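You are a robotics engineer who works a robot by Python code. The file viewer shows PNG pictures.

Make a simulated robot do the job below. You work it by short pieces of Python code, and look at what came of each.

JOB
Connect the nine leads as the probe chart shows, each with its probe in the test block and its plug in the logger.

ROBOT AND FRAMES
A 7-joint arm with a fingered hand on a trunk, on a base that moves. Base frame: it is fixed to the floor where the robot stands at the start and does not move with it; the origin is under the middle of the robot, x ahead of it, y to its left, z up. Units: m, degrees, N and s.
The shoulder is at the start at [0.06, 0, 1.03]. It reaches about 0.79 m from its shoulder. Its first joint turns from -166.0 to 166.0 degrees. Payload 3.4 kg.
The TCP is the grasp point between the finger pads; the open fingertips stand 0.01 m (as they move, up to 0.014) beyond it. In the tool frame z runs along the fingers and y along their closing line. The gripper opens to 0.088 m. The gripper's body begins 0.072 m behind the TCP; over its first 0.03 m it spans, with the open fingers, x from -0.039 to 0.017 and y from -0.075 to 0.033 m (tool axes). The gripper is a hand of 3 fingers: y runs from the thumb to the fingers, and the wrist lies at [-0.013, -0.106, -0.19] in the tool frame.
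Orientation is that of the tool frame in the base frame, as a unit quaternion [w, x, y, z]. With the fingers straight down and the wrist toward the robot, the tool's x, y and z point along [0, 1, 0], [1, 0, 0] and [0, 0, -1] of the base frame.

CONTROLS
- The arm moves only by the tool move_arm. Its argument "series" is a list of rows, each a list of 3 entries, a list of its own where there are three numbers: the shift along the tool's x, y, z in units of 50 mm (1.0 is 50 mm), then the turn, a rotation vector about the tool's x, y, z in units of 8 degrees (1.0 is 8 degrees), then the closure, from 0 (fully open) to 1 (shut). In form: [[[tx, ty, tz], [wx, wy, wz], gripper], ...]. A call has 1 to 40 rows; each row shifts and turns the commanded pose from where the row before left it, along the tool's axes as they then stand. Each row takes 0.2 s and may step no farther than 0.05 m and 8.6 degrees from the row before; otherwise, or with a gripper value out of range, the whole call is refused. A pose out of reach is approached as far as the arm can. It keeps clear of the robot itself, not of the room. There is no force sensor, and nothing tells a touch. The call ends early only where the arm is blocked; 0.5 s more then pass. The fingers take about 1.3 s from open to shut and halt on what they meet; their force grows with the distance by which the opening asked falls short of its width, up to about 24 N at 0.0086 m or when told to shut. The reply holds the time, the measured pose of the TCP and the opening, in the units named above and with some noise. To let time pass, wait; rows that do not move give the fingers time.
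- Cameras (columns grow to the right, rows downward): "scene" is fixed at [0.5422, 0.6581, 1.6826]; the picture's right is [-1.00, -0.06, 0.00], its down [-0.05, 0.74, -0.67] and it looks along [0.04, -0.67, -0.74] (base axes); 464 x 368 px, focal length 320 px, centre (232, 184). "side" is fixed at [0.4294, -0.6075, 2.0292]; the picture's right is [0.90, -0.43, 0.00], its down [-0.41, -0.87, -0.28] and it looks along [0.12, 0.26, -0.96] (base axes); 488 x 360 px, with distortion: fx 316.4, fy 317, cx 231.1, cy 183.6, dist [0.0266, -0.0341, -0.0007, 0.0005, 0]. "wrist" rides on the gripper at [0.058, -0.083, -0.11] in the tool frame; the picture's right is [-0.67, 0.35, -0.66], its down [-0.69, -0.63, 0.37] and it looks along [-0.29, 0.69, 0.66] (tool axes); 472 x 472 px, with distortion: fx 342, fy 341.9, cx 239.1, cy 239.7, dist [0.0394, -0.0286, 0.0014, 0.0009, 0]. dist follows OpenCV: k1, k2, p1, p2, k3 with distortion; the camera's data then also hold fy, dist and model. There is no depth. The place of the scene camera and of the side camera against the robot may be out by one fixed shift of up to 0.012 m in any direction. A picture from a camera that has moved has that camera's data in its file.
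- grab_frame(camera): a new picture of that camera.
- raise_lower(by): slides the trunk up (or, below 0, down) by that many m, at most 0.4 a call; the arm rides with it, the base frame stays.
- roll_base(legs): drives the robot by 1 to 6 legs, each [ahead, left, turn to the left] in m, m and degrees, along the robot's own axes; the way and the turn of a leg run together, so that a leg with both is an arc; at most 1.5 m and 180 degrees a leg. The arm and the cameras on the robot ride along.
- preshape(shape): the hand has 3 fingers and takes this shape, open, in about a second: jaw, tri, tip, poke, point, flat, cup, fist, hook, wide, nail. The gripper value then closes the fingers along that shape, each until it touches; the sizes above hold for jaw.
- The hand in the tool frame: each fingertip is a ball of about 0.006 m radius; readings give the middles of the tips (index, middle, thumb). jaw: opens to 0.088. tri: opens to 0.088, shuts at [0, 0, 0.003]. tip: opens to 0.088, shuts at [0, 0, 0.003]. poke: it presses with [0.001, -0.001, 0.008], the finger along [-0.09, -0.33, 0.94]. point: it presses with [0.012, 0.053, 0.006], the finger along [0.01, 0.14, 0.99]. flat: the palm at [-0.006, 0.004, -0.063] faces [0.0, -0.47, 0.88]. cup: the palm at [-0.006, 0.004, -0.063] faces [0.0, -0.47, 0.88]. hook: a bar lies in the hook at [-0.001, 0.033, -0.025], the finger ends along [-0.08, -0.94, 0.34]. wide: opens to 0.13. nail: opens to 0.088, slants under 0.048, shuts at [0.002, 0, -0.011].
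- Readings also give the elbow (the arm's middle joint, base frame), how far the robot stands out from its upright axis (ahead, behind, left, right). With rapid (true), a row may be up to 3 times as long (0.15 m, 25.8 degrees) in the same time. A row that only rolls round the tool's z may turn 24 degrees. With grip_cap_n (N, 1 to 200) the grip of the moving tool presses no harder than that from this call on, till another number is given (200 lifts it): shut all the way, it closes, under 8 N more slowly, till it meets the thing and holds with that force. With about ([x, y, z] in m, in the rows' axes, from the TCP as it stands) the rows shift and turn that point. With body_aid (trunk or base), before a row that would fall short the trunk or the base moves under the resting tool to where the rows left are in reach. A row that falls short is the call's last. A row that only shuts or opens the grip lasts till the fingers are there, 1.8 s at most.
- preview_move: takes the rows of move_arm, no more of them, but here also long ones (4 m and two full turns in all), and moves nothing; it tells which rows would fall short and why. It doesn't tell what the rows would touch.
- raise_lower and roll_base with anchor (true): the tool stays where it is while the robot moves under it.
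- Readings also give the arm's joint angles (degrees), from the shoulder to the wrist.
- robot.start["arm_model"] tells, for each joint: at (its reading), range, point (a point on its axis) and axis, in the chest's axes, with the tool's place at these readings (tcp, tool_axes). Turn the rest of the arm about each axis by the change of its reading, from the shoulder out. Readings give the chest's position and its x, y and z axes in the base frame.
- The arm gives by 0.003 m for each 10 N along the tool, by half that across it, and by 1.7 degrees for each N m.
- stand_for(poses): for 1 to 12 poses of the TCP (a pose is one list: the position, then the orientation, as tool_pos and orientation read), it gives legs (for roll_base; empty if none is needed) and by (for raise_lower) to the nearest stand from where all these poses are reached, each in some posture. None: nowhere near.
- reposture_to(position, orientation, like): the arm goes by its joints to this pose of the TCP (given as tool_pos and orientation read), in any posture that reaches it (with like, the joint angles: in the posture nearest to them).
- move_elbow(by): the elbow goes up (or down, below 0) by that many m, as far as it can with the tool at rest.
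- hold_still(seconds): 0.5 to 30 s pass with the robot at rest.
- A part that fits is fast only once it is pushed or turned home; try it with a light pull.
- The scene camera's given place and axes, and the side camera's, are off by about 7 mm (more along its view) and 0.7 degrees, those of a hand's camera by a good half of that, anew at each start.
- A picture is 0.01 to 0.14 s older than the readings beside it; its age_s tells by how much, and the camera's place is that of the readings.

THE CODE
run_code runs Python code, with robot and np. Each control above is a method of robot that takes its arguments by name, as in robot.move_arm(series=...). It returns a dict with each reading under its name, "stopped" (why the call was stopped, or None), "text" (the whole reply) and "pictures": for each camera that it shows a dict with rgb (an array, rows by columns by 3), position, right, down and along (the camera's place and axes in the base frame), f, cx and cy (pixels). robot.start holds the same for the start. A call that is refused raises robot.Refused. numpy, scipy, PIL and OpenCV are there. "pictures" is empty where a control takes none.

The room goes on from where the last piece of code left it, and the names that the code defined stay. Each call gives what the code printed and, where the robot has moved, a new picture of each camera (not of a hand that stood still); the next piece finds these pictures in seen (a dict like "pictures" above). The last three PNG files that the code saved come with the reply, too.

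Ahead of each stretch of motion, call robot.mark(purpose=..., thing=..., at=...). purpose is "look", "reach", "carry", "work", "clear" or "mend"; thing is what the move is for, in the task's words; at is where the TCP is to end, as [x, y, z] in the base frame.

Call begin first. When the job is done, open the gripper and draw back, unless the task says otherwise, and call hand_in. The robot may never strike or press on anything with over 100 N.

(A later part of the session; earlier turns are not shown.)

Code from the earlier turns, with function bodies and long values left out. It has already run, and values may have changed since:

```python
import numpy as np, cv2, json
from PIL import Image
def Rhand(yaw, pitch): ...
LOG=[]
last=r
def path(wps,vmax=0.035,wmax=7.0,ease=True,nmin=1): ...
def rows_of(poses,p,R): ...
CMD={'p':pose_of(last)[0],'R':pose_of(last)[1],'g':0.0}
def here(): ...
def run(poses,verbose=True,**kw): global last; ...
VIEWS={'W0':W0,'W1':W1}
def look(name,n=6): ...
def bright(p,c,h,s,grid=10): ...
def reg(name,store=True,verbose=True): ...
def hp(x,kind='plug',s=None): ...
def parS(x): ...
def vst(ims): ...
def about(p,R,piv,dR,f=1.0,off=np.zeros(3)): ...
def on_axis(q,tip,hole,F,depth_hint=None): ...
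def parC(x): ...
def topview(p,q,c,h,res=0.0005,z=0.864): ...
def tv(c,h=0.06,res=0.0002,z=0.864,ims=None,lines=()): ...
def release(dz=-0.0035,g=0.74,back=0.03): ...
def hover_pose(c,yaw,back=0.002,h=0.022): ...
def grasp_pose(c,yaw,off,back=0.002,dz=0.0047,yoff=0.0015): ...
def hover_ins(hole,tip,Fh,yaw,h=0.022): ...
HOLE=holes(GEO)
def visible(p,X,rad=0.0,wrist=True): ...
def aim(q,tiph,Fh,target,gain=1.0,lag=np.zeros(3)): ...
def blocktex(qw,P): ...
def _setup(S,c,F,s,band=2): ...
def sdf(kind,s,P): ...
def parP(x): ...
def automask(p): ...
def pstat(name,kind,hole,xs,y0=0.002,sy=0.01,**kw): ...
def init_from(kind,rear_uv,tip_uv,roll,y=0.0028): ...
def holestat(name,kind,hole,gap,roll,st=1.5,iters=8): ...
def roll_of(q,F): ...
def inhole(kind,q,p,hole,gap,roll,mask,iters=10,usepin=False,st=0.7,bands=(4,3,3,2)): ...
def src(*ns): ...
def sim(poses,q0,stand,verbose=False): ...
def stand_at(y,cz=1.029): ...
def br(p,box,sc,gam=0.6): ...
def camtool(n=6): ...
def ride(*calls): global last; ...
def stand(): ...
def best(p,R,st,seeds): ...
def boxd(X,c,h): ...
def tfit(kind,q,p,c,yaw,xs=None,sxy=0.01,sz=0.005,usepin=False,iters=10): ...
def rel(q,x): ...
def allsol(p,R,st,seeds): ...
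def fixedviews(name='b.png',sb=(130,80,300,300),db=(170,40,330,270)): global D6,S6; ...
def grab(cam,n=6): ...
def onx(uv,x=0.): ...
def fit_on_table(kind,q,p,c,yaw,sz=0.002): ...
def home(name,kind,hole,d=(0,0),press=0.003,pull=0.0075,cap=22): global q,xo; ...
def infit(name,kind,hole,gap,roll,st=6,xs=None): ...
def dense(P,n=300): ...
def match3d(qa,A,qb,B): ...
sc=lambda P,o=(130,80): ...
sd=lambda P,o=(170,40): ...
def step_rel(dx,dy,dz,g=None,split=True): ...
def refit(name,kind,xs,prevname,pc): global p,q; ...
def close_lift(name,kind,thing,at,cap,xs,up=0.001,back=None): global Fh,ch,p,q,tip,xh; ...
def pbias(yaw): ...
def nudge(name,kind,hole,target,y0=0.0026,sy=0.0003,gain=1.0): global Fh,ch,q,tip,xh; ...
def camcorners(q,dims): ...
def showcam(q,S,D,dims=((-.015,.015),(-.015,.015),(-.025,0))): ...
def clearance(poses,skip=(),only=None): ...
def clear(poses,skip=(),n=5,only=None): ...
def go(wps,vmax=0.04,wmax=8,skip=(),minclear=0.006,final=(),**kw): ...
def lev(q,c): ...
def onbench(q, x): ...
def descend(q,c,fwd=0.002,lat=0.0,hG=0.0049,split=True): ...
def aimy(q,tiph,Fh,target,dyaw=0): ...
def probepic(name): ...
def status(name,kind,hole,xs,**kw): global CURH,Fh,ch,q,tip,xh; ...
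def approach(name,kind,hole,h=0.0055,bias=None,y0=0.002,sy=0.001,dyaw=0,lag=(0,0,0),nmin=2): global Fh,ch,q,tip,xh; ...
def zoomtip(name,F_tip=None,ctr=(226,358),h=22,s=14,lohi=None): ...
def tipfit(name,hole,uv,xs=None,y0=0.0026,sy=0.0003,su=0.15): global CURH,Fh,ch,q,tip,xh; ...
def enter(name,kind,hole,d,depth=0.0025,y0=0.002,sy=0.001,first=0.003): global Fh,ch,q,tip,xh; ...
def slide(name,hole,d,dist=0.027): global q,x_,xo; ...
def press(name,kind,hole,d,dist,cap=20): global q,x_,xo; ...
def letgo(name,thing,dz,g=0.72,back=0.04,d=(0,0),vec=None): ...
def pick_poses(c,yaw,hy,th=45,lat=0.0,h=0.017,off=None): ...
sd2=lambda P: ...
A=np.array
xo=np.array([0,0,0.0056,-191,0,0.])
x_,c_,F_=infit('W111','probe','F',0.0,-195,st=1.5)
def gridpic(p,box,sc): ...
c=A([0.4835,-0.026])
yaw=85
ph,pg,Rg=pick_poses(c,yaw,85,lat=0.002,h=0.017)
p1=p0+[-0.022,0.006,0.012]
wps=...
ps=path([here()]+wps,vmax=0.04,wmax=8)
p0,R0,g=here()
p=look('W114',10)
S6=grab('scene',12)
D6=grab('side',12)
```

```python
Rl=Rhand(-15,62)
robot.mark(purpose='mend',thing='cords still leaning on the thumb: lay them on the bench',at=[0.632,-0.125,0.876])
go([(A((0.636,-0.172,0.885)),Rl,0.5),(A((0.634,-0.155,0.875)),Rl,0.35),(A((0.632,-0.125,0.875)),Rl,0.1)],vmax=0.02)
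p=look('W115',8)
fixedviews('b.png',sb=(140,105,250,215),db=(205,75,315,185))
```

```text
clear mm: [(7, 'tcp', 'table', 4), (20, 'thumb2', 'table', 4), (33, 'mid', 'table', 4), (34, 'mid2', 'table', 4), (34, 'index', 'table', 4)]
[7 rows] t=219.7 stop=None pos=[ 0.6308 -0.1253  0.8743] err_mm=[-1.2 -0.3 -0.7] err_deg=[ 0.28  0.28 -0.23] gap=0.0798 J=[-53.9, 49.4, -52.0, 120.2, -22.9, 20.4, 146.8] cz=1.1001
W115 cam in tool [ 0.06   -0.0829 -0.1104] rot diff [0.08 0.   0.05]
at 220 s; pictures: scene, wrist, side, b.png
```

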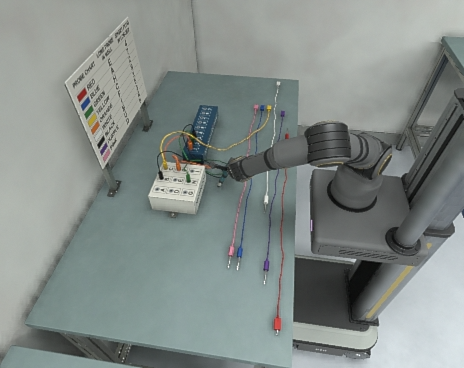

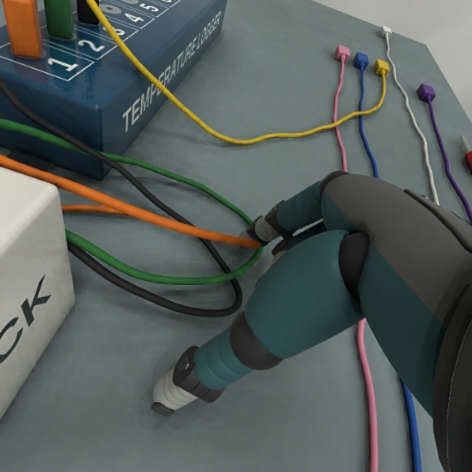

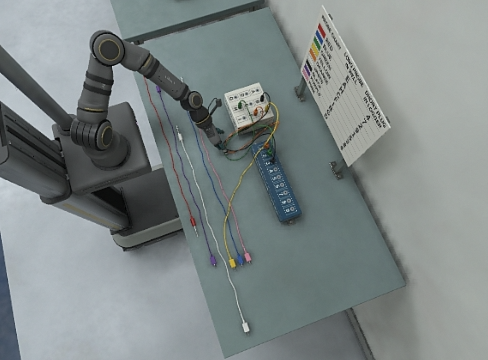

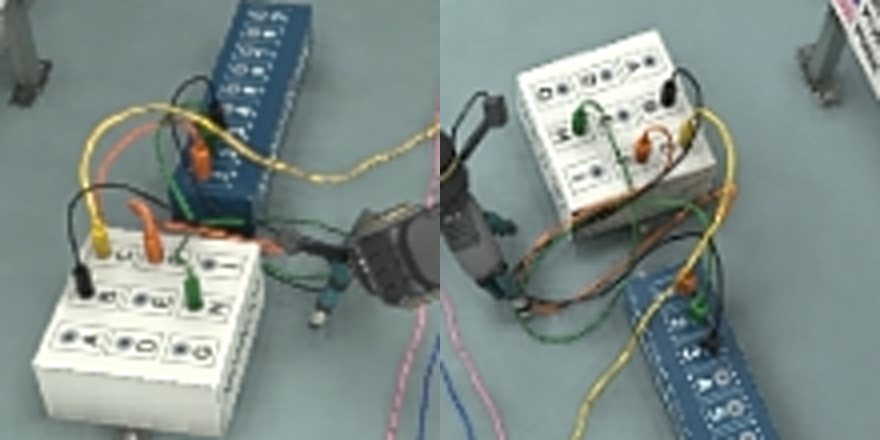

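```python
q=reg('W115'); Image.fromarray(bright(VIEWS['W115'],(255,245),65,8)).save('a.png')
S6=grab('scene',12); D6=grab('side',12)
Image.fromarray(np.hstack([gridpic(S6,(175,125,245,195),12),gridpic(D6,(205,105,275,175),12)])).save('b.png')
print(last['fingertips'], [(q['tp']+q['tR']@t).round(3) for t in last['fingertips']])
```

```text
W115 reg 4 feats {'t0': 1.24, '1k2': 0.12, '1k3': 0.14, '2k2': 0.44} d [ 2.4  1.  -0.1] [-0.01  0.03  0.04] sd [0.4 0.9 0.5] tp-cmd [2.8 0.  0.6]
[[-0.0005, 0.047, 0.0031], [-0.007, -0.0028, -0.0391], [0.0005, -0.0465, 0.0019]] [array([ 0.623, -0.171,  0.873]), array([ 0.612, -0.116,  0.907]), array([ 0.648, -0.08 ,  0.874])]
at 220 s; pictures: a.png, b.png
```

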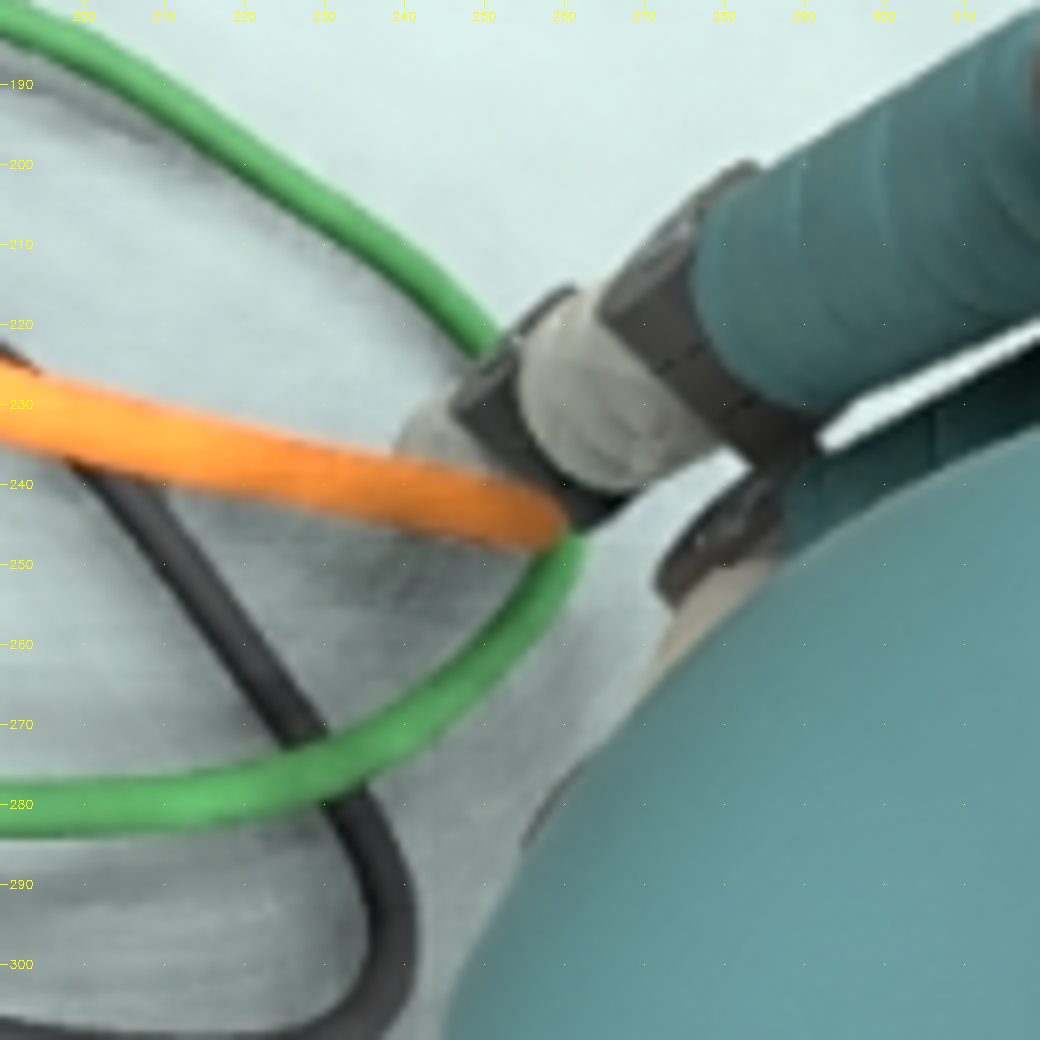

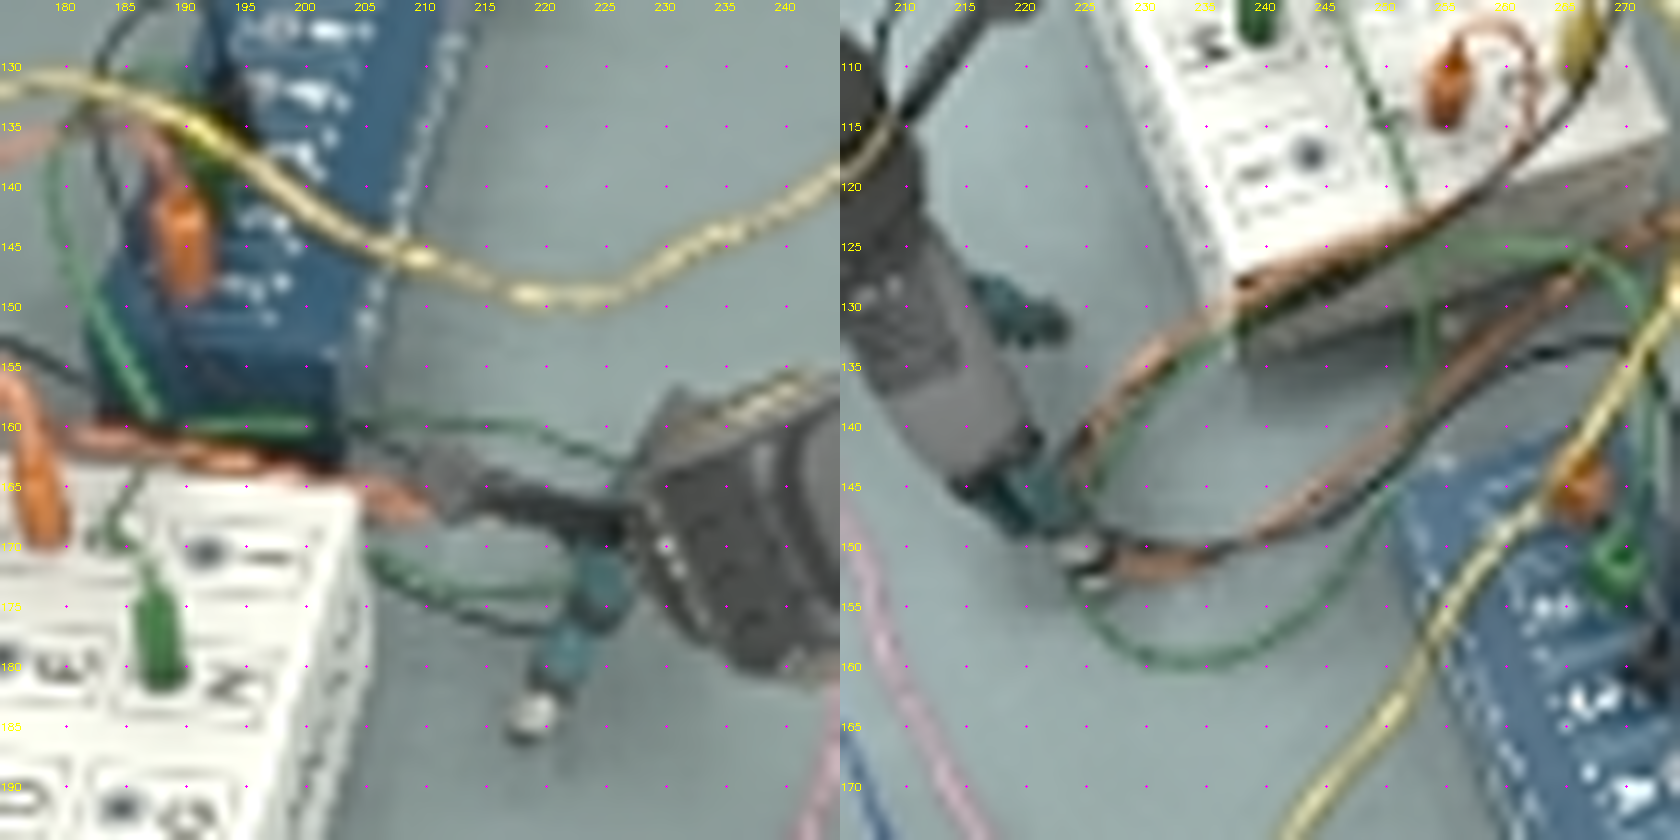

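```python
p0,R0,g=here()
robot.mark(purpose='reach',thing='white probe',at=list(pg))
go([(p0+[-0.006,-0.008,0.035],R0,0.1),(A((0.595,-0.12,0.95)),Rhand(-28,70),0.4),(A((0.535,-0.08,0.962)),Rhand(-65,102),0.77),(ph+[0,-0.012,0.025],Rg,0.77),(ph,Rg,0.77)],final=[(pg,Rg,0.77)],minclear=0.001,grip_cap_n=12)
p=look('W116',10); q=reg('W116'); x,a=fit_on_table('probe',q,p,c,85); print(lev(q,x)[0]*1000)
Image.fromarray(vst([a,bright(p,(210,320),80,5)])).save('a.png')
```

```text
clear mm: [(17, 'tcp', 'table', 16), (28, 'thumb2', 'table', 16), (36, 'index', 'table', 16), (41, 'thumb', 'table', 16), (47, 'mid2', 'table', 16)]
clear mm: [(11, 'thumb2', 'table', 0), (19, 'index', 'table', 0), (24, 'thumb', 'table', 0), (30, 'mid2', 'table', 0), (32, 'mid', 'table', 0)]
[17 rows] t=223.7 stop=None pos=[ 0.4823 -0.0311  0.885 ] err_mm=[ 2.9  1.2 -0.1] err_deg=[ 0.05  0.32 -0.22] gap=0.0193 J=[-10.9, 47.9, -35.1, 107.5, 37.2, 94.5, 116.8] cz=1.1006
W116 cam in tool [ 0.0587 -0.0835 -0.1103] rot diff [-0.06  0.14 -0.06]
W116 no features; tp-cmd [3.4 0.6 0. ]
edge [ 0.4823 -0.0271  0.8662 84.8402] 0.18 96  photo [ 0.4824 -0.0275  0.8664 84.698 ] sd [0.0003 0.0005 0.0002 0.1532] rms 1.61
[  2.0187   0.6618 -16.5846]
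at 224 s; pictures: scene, wrist, side, a.png
```

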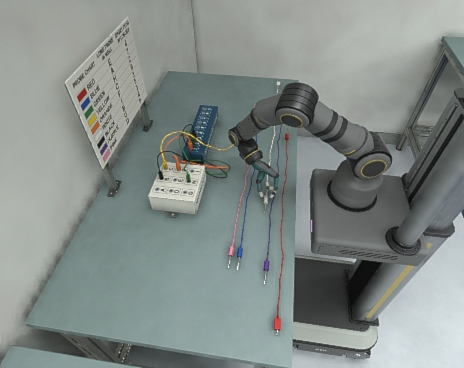

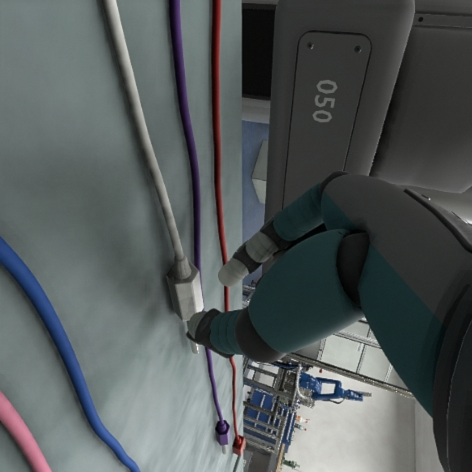

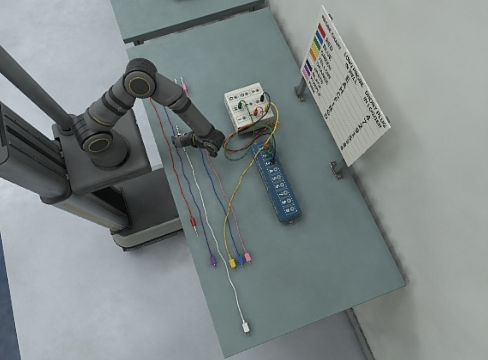

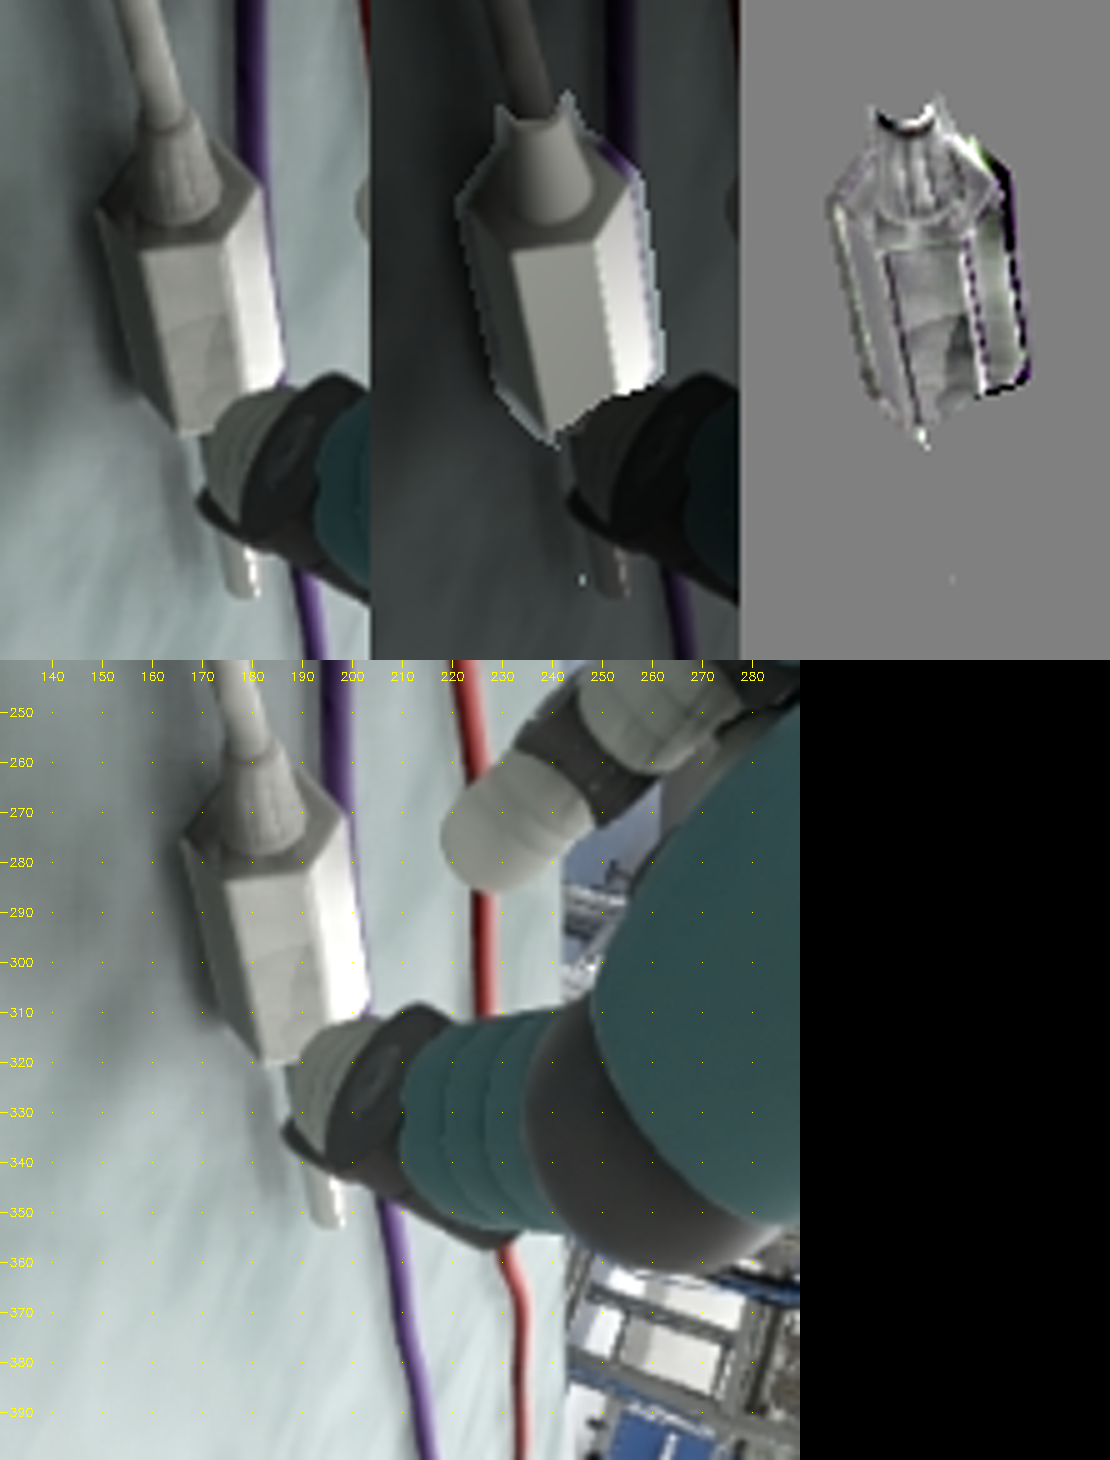

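```python
print(last['fingertips']); pc=CMD['p'].copy()
descend(q,x,fwd=0.003,lat=-0.0003,hG=0.0047)
xs=refit('W117','probe',[x],'W116',pc)
```

```text
[[0.0, 0.0164, 0.0031], [-0.007, -0.0028, -0.0391], [0.0007, -0.0172, 0.0035]]
end relative to pinch [  2.    0.7 -16.6]
step [-1.  -0.9  0. ] -18.4
clear mm: [(9, 'thumb2', 'table', 1), (18, 'index', 'table', 1)]
[2 rows] t=224.5 stop=None pos=[ 0.4792 -0.0343  0.8685] err_mm=[ 0.9 -1.1  1.8] err_deg=[ 0.05  0.32 -0.22] gap=0.0193 J=[-9.9, 50.6, -34.1, 106.8, 38.0, 92.8, 115.6] cz=1.1008
W117 cam in tool [ 0.0574 -0.0847 -0.1084] rot diff [-0.02  0.11 -0.06]
 lag change [-0.7 -0.3  1.4]
photo [ 0.482  -0.0254  0.8652 84.1393] sd [0.0006 0.0009 0.0003 0.5475] rms 1.45
centre in F0 [ 5.4 -0.3 -0.8]
at 224 s; pictures: scene, wrist, side, a.png
```

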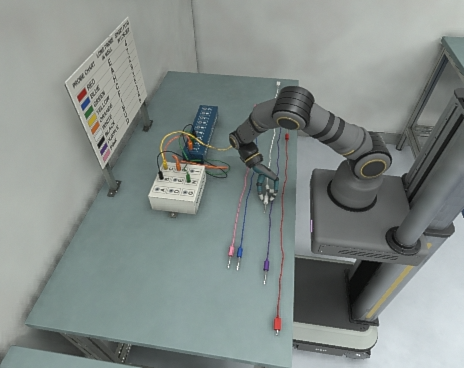

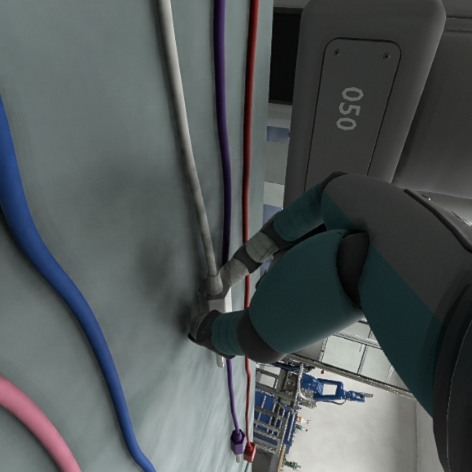

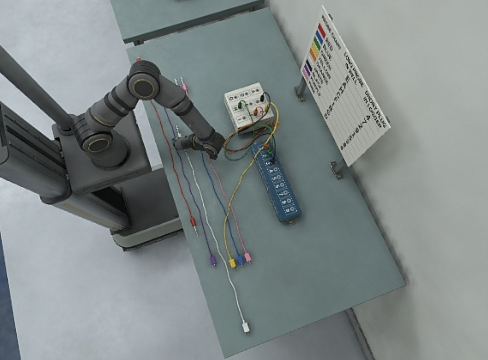

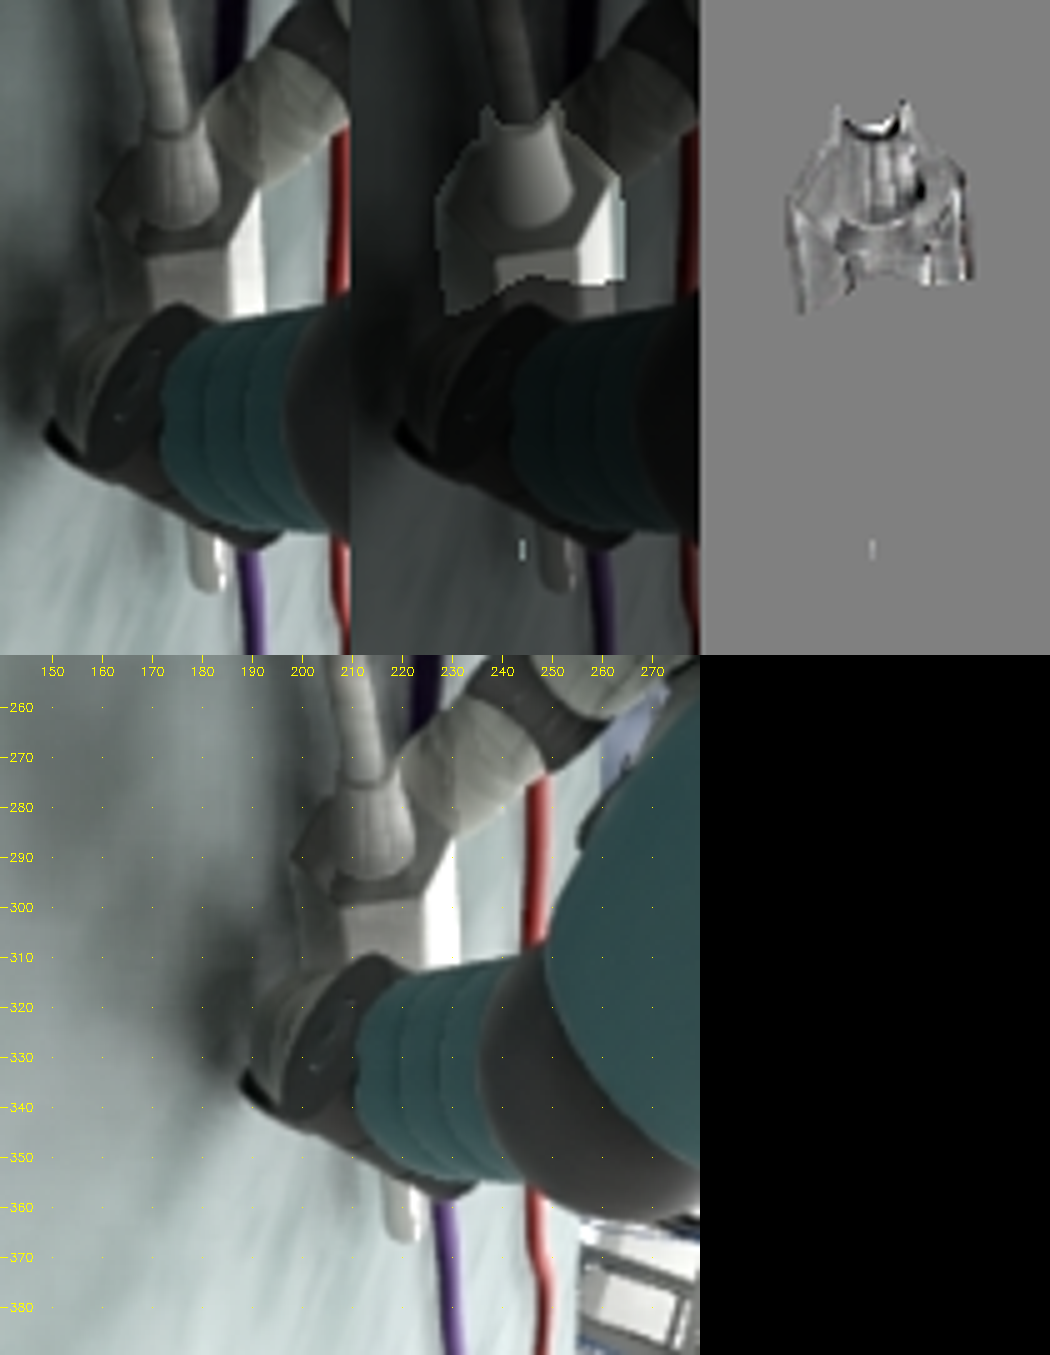

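```python
close_lift('W118','probe','white probe to well I',HOLE['I']+[0,0,0.02],12,[[0.0045,0.0026,-0.0005,r,0,0] for r in(-22,0,22)],up=0.001)
```

```text
[2 rows] t=225.7 stop=None pos=[ 0.4796 -0.0344  0.8685] err_mm=[ 1.3 -1.2  0.8] err_deg=[ 0.05  0.32 -0.22] gap=0.0153 J=[-9.8, 50.6, -34.1, 106.7, 38.0, 92.9, 115.6] cz=1.1007
[3 rows] t=226.9 stop=None pos=[ 0.4799 -0.0463  0.9086] err_mm=[ 2.6 -1.2 -0.1] err_deg=[ 0.15  0.21 -0.18] gap=0.0154 J=[-10.1, 44.7, -37.1, 107.4, 34.2, 97.1, 116.8] cz=1.1006
W118 cam in tool [ 0.0578 -0.0845 -0.1084] rot diff [ 0.04 -0.05  0.18]
mm [-3.8 -3.6  3. ] deg [-19.4   0.6   1.9] sd [0.5 0.4 0.2] [0.5 0.1 0.2] rms 1.87 tip [50.1 -1.9  2.2]
mm [-2.3 -2.3  2.5] deg [10.3  0.6  0.9] sd [0.4 0.3 0.1] [0.5 0.1 0.2] rms 1.8 tip [51.7 -1.4  1.9]
mm [-4.1 -3.5  2.9] deg [17.1  1.   1.5] sd [0.4 0.3 0.1] [0.4 0.1 0.2] rms 1.82 tip [49.9 -2.   2.2]
at 227 s; pictures: scene, wrist, side, a.png
```

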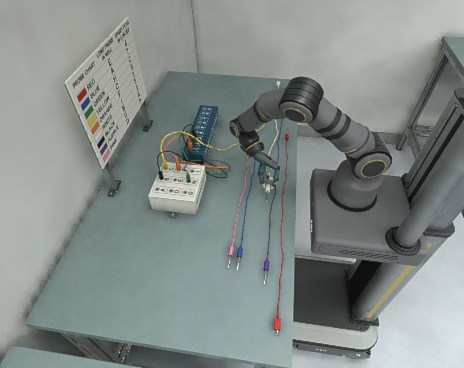

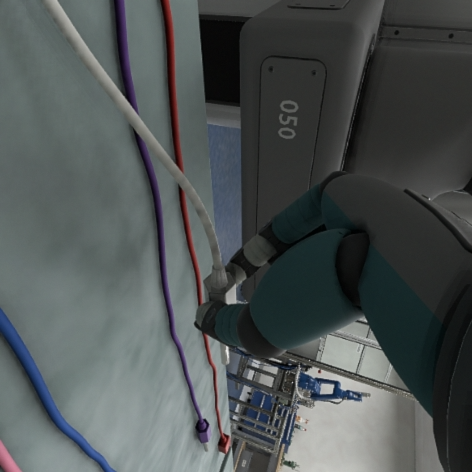

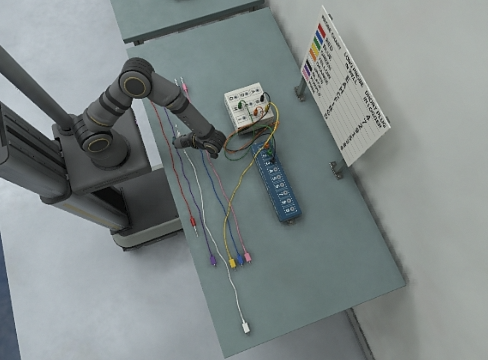

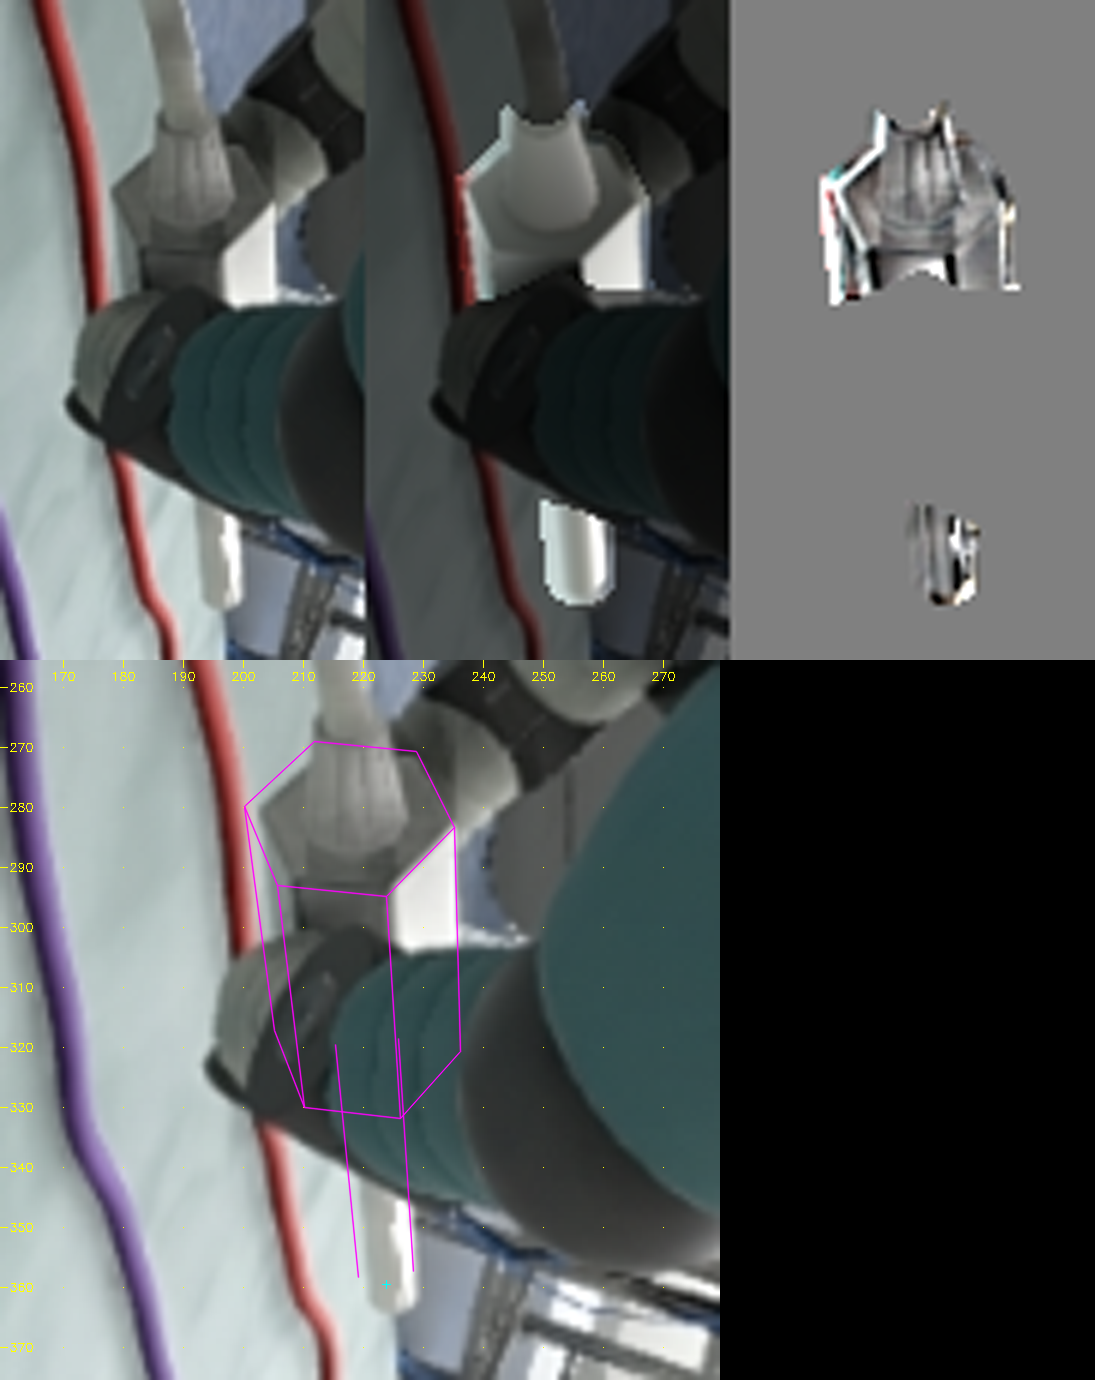

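```python
print(last['fingertips'],last['finger_gap'])
for c_,R_,r in LOG:
    if r.get('finger_gap',1)<0.0165 and 'fingertips' in r: print(r['time'],r['finger_gap'],r['fingertips'][0],r['fingertips'][2],end=' | ') if r['time']>130 else None
p=look('W118b',16); print(p['thumb'])
Image.fromarray(np.hstack([bright(p,(220,310),60,7),bright(VIEWS['W102'],(220,310),60,7)])).save('a.png'); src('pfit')
```

```text
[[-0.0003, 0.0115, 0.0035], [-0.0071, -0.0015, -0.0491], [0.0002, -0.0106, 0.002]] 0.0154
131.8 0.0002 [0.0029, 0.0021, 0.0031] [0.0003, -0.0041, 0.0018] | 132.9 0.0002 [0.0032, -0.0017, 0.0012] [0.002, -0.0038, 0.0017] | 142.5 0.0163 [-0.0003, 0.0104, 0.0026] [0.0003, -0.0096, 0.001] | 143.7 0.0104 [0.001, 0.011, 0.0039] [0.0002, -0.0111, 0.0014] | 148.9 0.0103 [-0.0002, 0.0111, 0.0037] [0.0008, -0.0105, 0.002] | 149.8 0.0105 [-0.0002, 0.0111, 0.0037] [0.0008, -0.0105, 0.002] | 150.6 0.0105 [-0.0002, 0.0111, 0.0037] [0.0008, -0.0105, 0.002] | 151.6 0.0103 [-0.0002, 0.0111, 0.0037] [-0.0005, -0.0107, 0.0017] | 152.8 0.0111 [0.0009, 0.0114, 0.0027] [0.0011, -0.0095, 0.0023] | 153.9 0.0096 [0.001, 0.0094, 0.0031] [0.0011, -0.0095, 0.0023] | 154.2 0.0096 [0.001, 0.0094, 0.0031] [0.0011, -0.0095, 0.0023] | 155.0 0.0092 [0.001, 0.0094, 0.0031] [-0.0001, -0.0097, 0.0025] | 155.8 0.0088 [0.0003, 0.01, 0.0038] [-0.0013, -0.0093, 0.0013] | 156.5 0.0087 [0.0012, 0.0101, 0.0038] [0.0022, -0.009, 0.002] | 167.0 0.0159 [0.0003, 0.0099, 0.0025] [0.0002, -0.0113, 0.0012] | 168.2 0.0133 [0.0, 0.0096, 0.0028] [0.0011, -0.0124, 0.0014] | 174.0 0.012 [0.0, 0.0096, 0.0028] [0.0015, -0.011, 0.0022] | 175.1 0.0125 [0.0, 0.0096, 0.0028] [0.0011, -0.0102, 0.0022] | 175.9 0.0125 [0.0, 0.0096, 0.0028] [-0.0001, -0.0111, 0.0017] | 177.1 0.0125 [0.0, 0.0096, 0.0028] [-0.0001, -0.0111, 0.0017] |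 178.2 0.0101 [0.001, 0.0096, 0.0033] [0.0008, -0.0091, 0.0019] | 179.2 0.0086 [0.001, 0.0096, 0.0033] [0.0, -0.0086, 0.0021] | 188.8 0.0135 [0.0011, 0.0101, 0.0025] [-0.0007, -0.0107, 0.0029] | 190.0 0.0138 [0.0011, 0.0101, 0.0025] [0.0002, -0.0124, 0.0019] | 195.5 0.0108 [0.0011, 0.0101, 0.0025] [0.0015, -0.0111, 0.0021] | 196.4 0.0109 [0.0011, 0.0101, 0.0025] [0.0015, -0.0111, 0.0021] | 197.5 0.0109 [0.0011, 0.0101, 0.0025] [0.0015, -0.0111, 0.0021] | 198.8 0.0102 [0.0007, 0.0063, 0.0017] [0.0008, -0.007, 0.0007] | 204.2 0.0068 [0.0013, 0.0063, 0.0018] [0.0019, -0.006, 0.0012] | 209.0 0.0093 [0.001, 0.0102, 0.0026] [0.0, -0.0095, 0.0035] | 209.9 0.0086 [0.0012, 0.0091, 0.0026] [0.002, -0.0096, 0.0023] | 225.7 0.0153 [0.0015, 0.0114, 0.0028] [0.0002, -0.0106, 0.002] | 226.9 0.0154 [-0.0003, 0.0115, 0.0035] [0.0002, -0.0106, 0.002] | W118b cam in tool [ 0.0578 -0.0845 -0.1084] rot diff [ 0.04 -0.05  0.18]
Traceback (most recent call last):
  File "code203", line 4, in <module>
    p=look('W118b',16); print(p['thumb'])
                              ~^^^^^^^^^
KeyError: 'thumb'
at 227 s; pictures: none, as the robot has not moved
```

```python
xh=A([0.0045,0.0026,-0.0003,10,-5,1]); ch,Fh,s_=hp(xh,'probe'); tip=ch+Fh[:,0]*(s_['L']/2+s_['pin'])
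OFF=A([0.0035,-0.002,-0.001])
pi,Ri=hover_ins('I',tip,Fh,10,h=0.024)
robot.mark(purpose='carry',thing='white probe to well I',at=list(pi+[0,0,-0.066]))
go([(A((0.525,-0.06,0.975)),Rhand(-75,102),1),(A((0.61,-0.08,1.03)),Rhand(-35,60),1),(pi+[-0.03,0,0.03],Rhand(3,42),1),(pi+[-0.003,0,0.018],Ri,1),(pi,Ri,1)],vmax=0.035,wmax=7.5,final=[(pi+[0,0,-0.03],Ri,1),(pi+[0,0,-0.066],Ri,1)])
status('W119','probe','I',xh,y0=0.0026,sy=0.0003);
```

```text
clear mm: [(49, 'tcp', 'table', 0), (59, 'tcp', 'H', 20), (59, 'thumb2', 'table', 0), (62, 'thumb2', 'H', 20), (63, 'tcp', 'F', 20)]
clear mm: [(17, 'thumb2', 'H', 1), (21, 'thumb2', 'block', 1), (23, 'mid', 'block', 1), (26, 'mid2', 'block', 1), (31, 'index', 'block', 1)]
[21 rows] t=231.7 stop=None pos=[ 0.7335 -0.0859  1.0135] err_mm=[ 3.7 -0.6 -0.2] err_deg=[ 0.41  0.16 -0.19] gap=0.0131 J=[-68.9, 50.0, -76.6, 121.2, -51.3, -8.9, 168.8] cz=1.1004
  dropped frames [4.6 1.  1.  0.6 1.2 0.8 1.3 0.8 0.6 0.6]
W119 cam in tool [ 0.0578 -0.0821 -0.1089] rot diff [0.17 0.04 0.09]
 tp-cmd [ 5.2 -1.3 -1.1]
mm [4.3 2.6 0.4] deg [20.5 -6.9  0.7] sd [0.4 0.3 0.1] [0.6 0.3 0.2] rms 1.52 tip [57.8  2.1  6.9]
  W119 tip-hole [-1.   1.6 24.1] axis [-0.036  0.02  -0.999] sight line meets top at [ 8.2 -8.6] thumb (array([ 2, -1]), 0.95)
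at 232 s; pictures: scene, wrist, side, a.png
```

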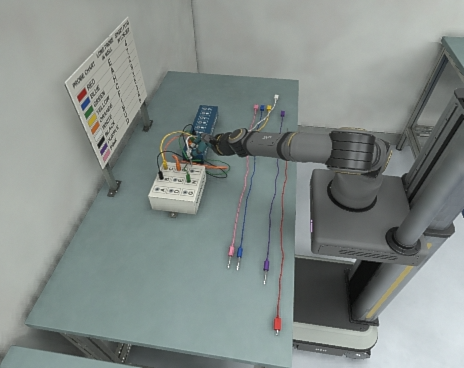

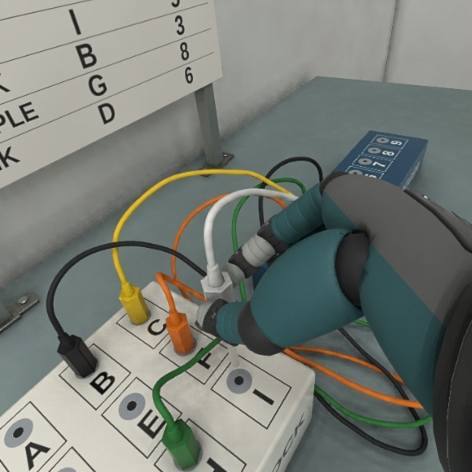

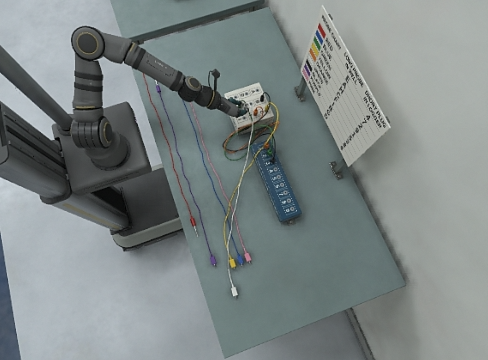

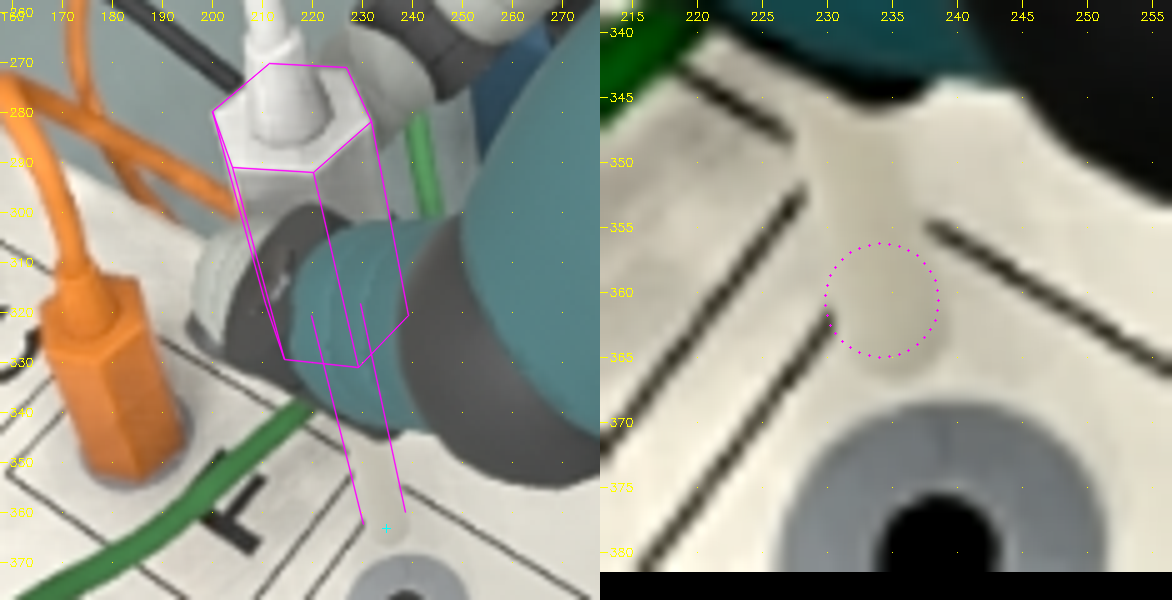

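```python
tipfit('W119','I',A([235.0,362.2]))
approach('W120','probe','I',h=0.0055,bias=pbias(10),y0=0.0026,sy=0.0003,lag=(-0.0008,0,0))
```

```text
mm [4.4 2.6 0.6] deg [20.6 -7.7  0.1] rms 1.56 tip-hole [-1.9  2.2 24. ] axis [-0.05   0.031 -0.998] sight [ 7.1 -7.9]
[2 rows] t=232.9 stop=None pos=[ 0.7318 -0.0855  0.9934] err_mm=[ 3.2 -0.6 -1.6] err_deg=[ 0.29  0.35 -0.3 ] gap=0.0128 J=[-70.8, 62.4, -77.9, 123.1, -38.1, -15.0, 166.7] cz=1.1002
W120 cam in tool [ 0.0576 -0.0813 -0.109 ] rot diff [ 0.09  0.03 -0.06]
 tp-cmd [ 4.4 -1.2 -1.5]
mm [4.8 2.6 0.5] deg [21.4 -8.1  1.1] sd [0.4 0.2 0.1] [0.5 0.2 0.2] rms 1.51 tip [58.2  2.2  8.1]
  W120 tip-hole [-1.4 -0.2  4.7] axis [-0.011 -0.019 -1.   ] sight line meets top at [ 0.6 -2.4] thumb (array([ 2, -1]), 0.95)
at 233 s; pictures: scene, wrist, side, a.png
```

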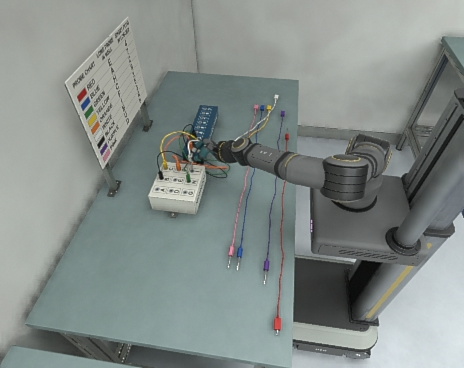

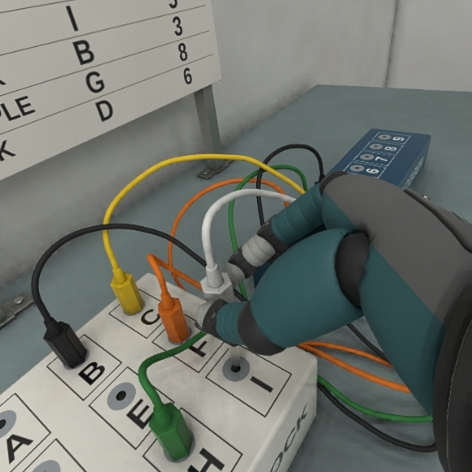

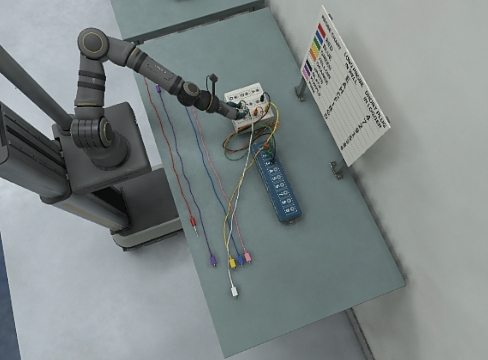

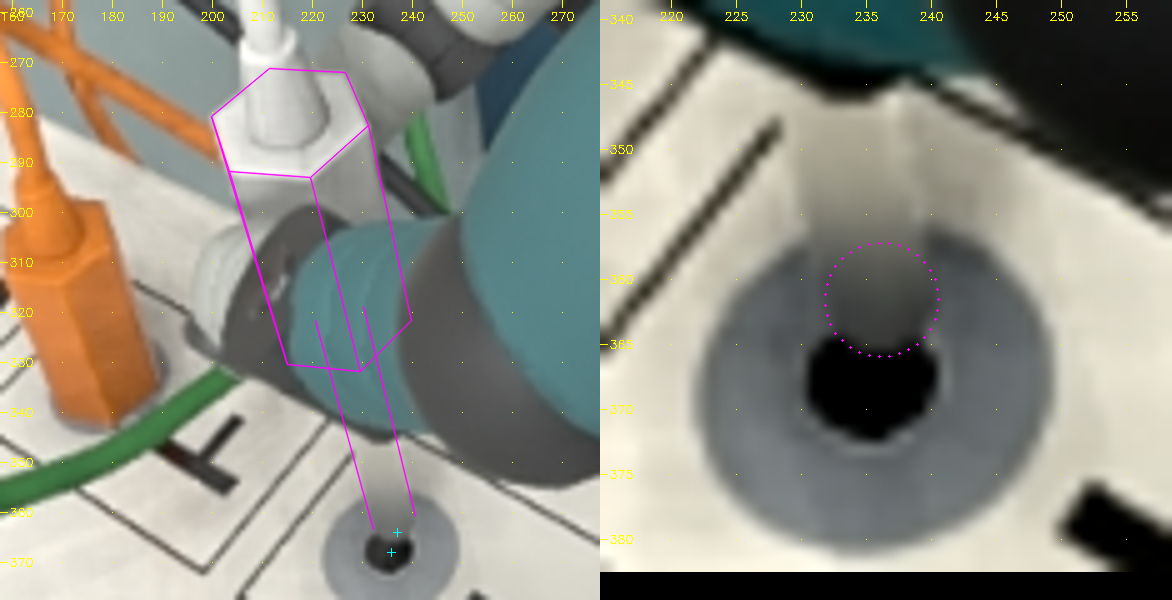

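```python
robot.mark(purpose='work',thing='white probe into well I',at=list(CMD['p']+[0,0,-0.047]))
enter('W121','probe','I',(0.0005,0.0007),depth=0.004,y0=0.0026,sy=0.0003)
```

```text
[3 rows] t=234.0 stop=None pos=[ 0.7312 -0.0855  0.9843] err_mm=[ 2.1 -1.3 -2.1] err_deg=[ 0.19  0.34 -0.35] gap=0.0114 J=[-70.1, 62.9, -76.3, 123.2, -32.8, -15.0, 162.2] cz=1.1003
W121 cam in tool [ 0.059  -0.0815 -0.1088] rot diff [-0.07 -0.03  0.  ]
 tp-cmd [ 3.5 -2.  -1.6]
mm [4.  2.8 0.5] deg [23.6 -6.3  0.7] sd [0.4 0.2 0.1] [0.6 0.1 0.2] rms 1.6 tip [57.6  2.2  6.4]
  W121 tip-hole [-0.2 -0.1 -3.3] axis [ 0.019 -0.01  -1.   ] sight line meets top at [-1.6  1.5] thumb (array([ 2, -4]), 0.93)
at 234 s; pictures: scene, wrist, side, a.png
```

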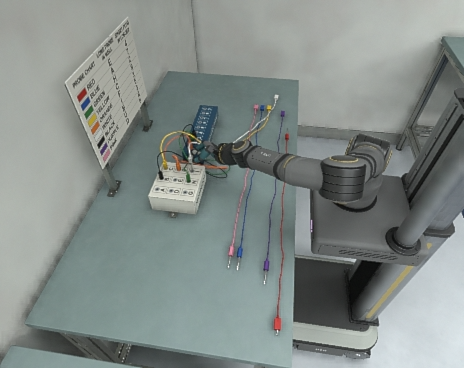

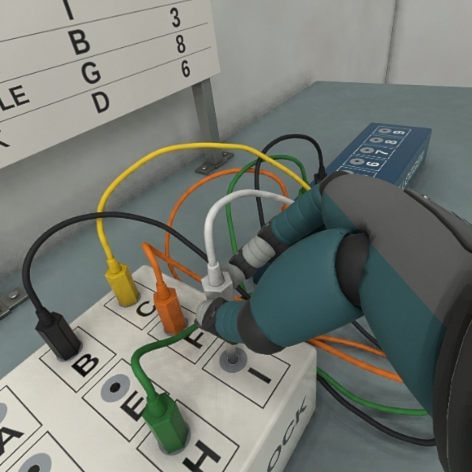

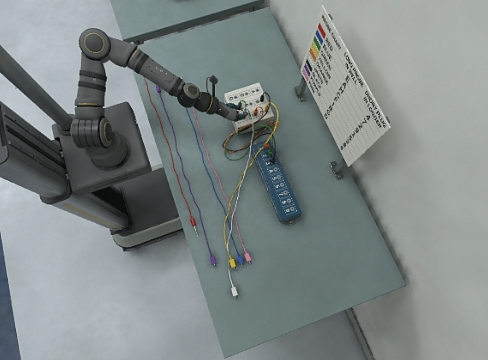

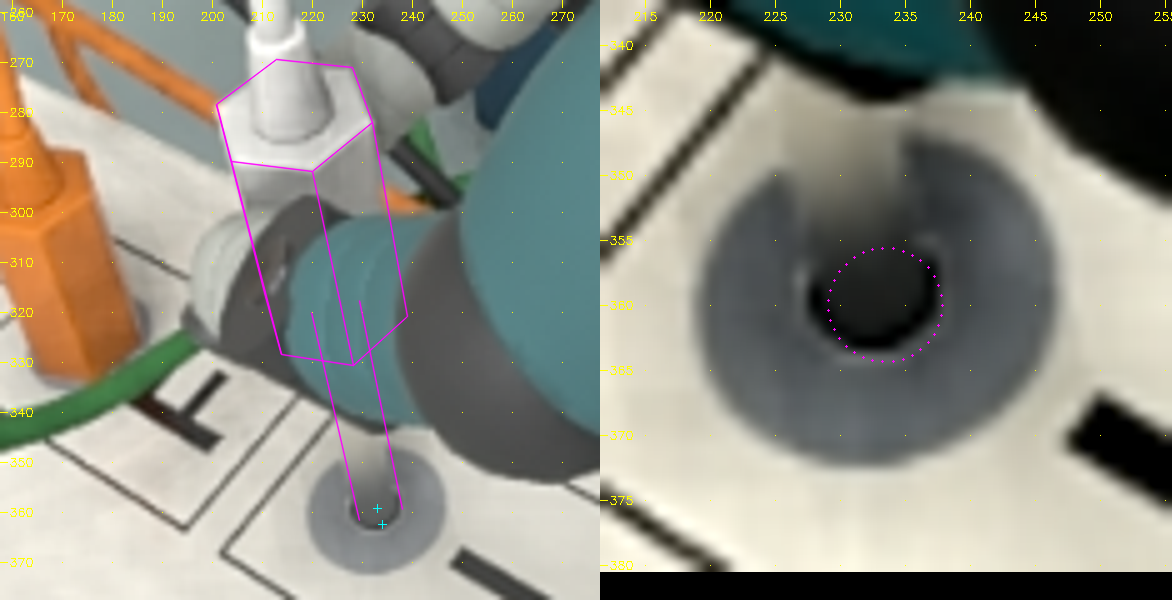

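```python
def slide(name,hole,d,dist=0.027,cap=20):
    global q,xo,x_
    h=(q['tp']+q['tR']@tip-HOLE[hole])[2]; p0,R0,_=here(); d=np.r_[d,0]; ro=roll_of(q,Fh)
    run([(p0+d+[0,0,-z*dist/0.027],R0,1) for z in(0.005,0.012,0.020,0.027)],grip_cap_n=cap)
    q,xo=holestat(name,'probe',hole,0.04+h-dist+0.003,ro,st=1.5); x_,c_,F_=infit(name,'probe',hole,xo[2],xo[3]); return (c_-HOLE[hole])[:2]
e=slide('W122','I',(0.0014,-0.0001)); print(e)
```

```text
[4 rows] t=235.4 stop=None pos=[ 0.7314 -0.0857  0.9604] err_mm=[ 0.9 -1.4  1. ] err_deg=[ 0.47  0.11 -0.35] gap=0.0114 J=[-68.2, 65.9, -72.4, 122.5, -22.3, -16.2, 155.3] cz=1.1012
W122 cam in tool [ 0.0581 -0.0833 -0.1081] rot diff [ 0.09  0.09 -0.08]
 tp-cmd [ 2.9 -1.7  1.1]
  try 13.9 1.56  try 13.9 1.57
 in hole: lateral [0.2 0.1] gap mm 13.9 +- 0.4 roll,tilt [-190.6   -0.5    0.6] rms 1.56 centre in F0 [ 2.7  3.4 -0.5]
 thumb (array([ 2, -7]), 0.94)
 free tilt: lat [0.1 0. ] gap 13.2 ang [-190.2    0.1    1. ] sd [0.7 0.4 0.4] rms 1.55 centre off axis [ 0.9 -0. ] in F0 [ 3.4  3.8 -0.7]
[ 0.0009 -0.    ]
at 236 s; pictures: scene, wrist, side, a.png
```

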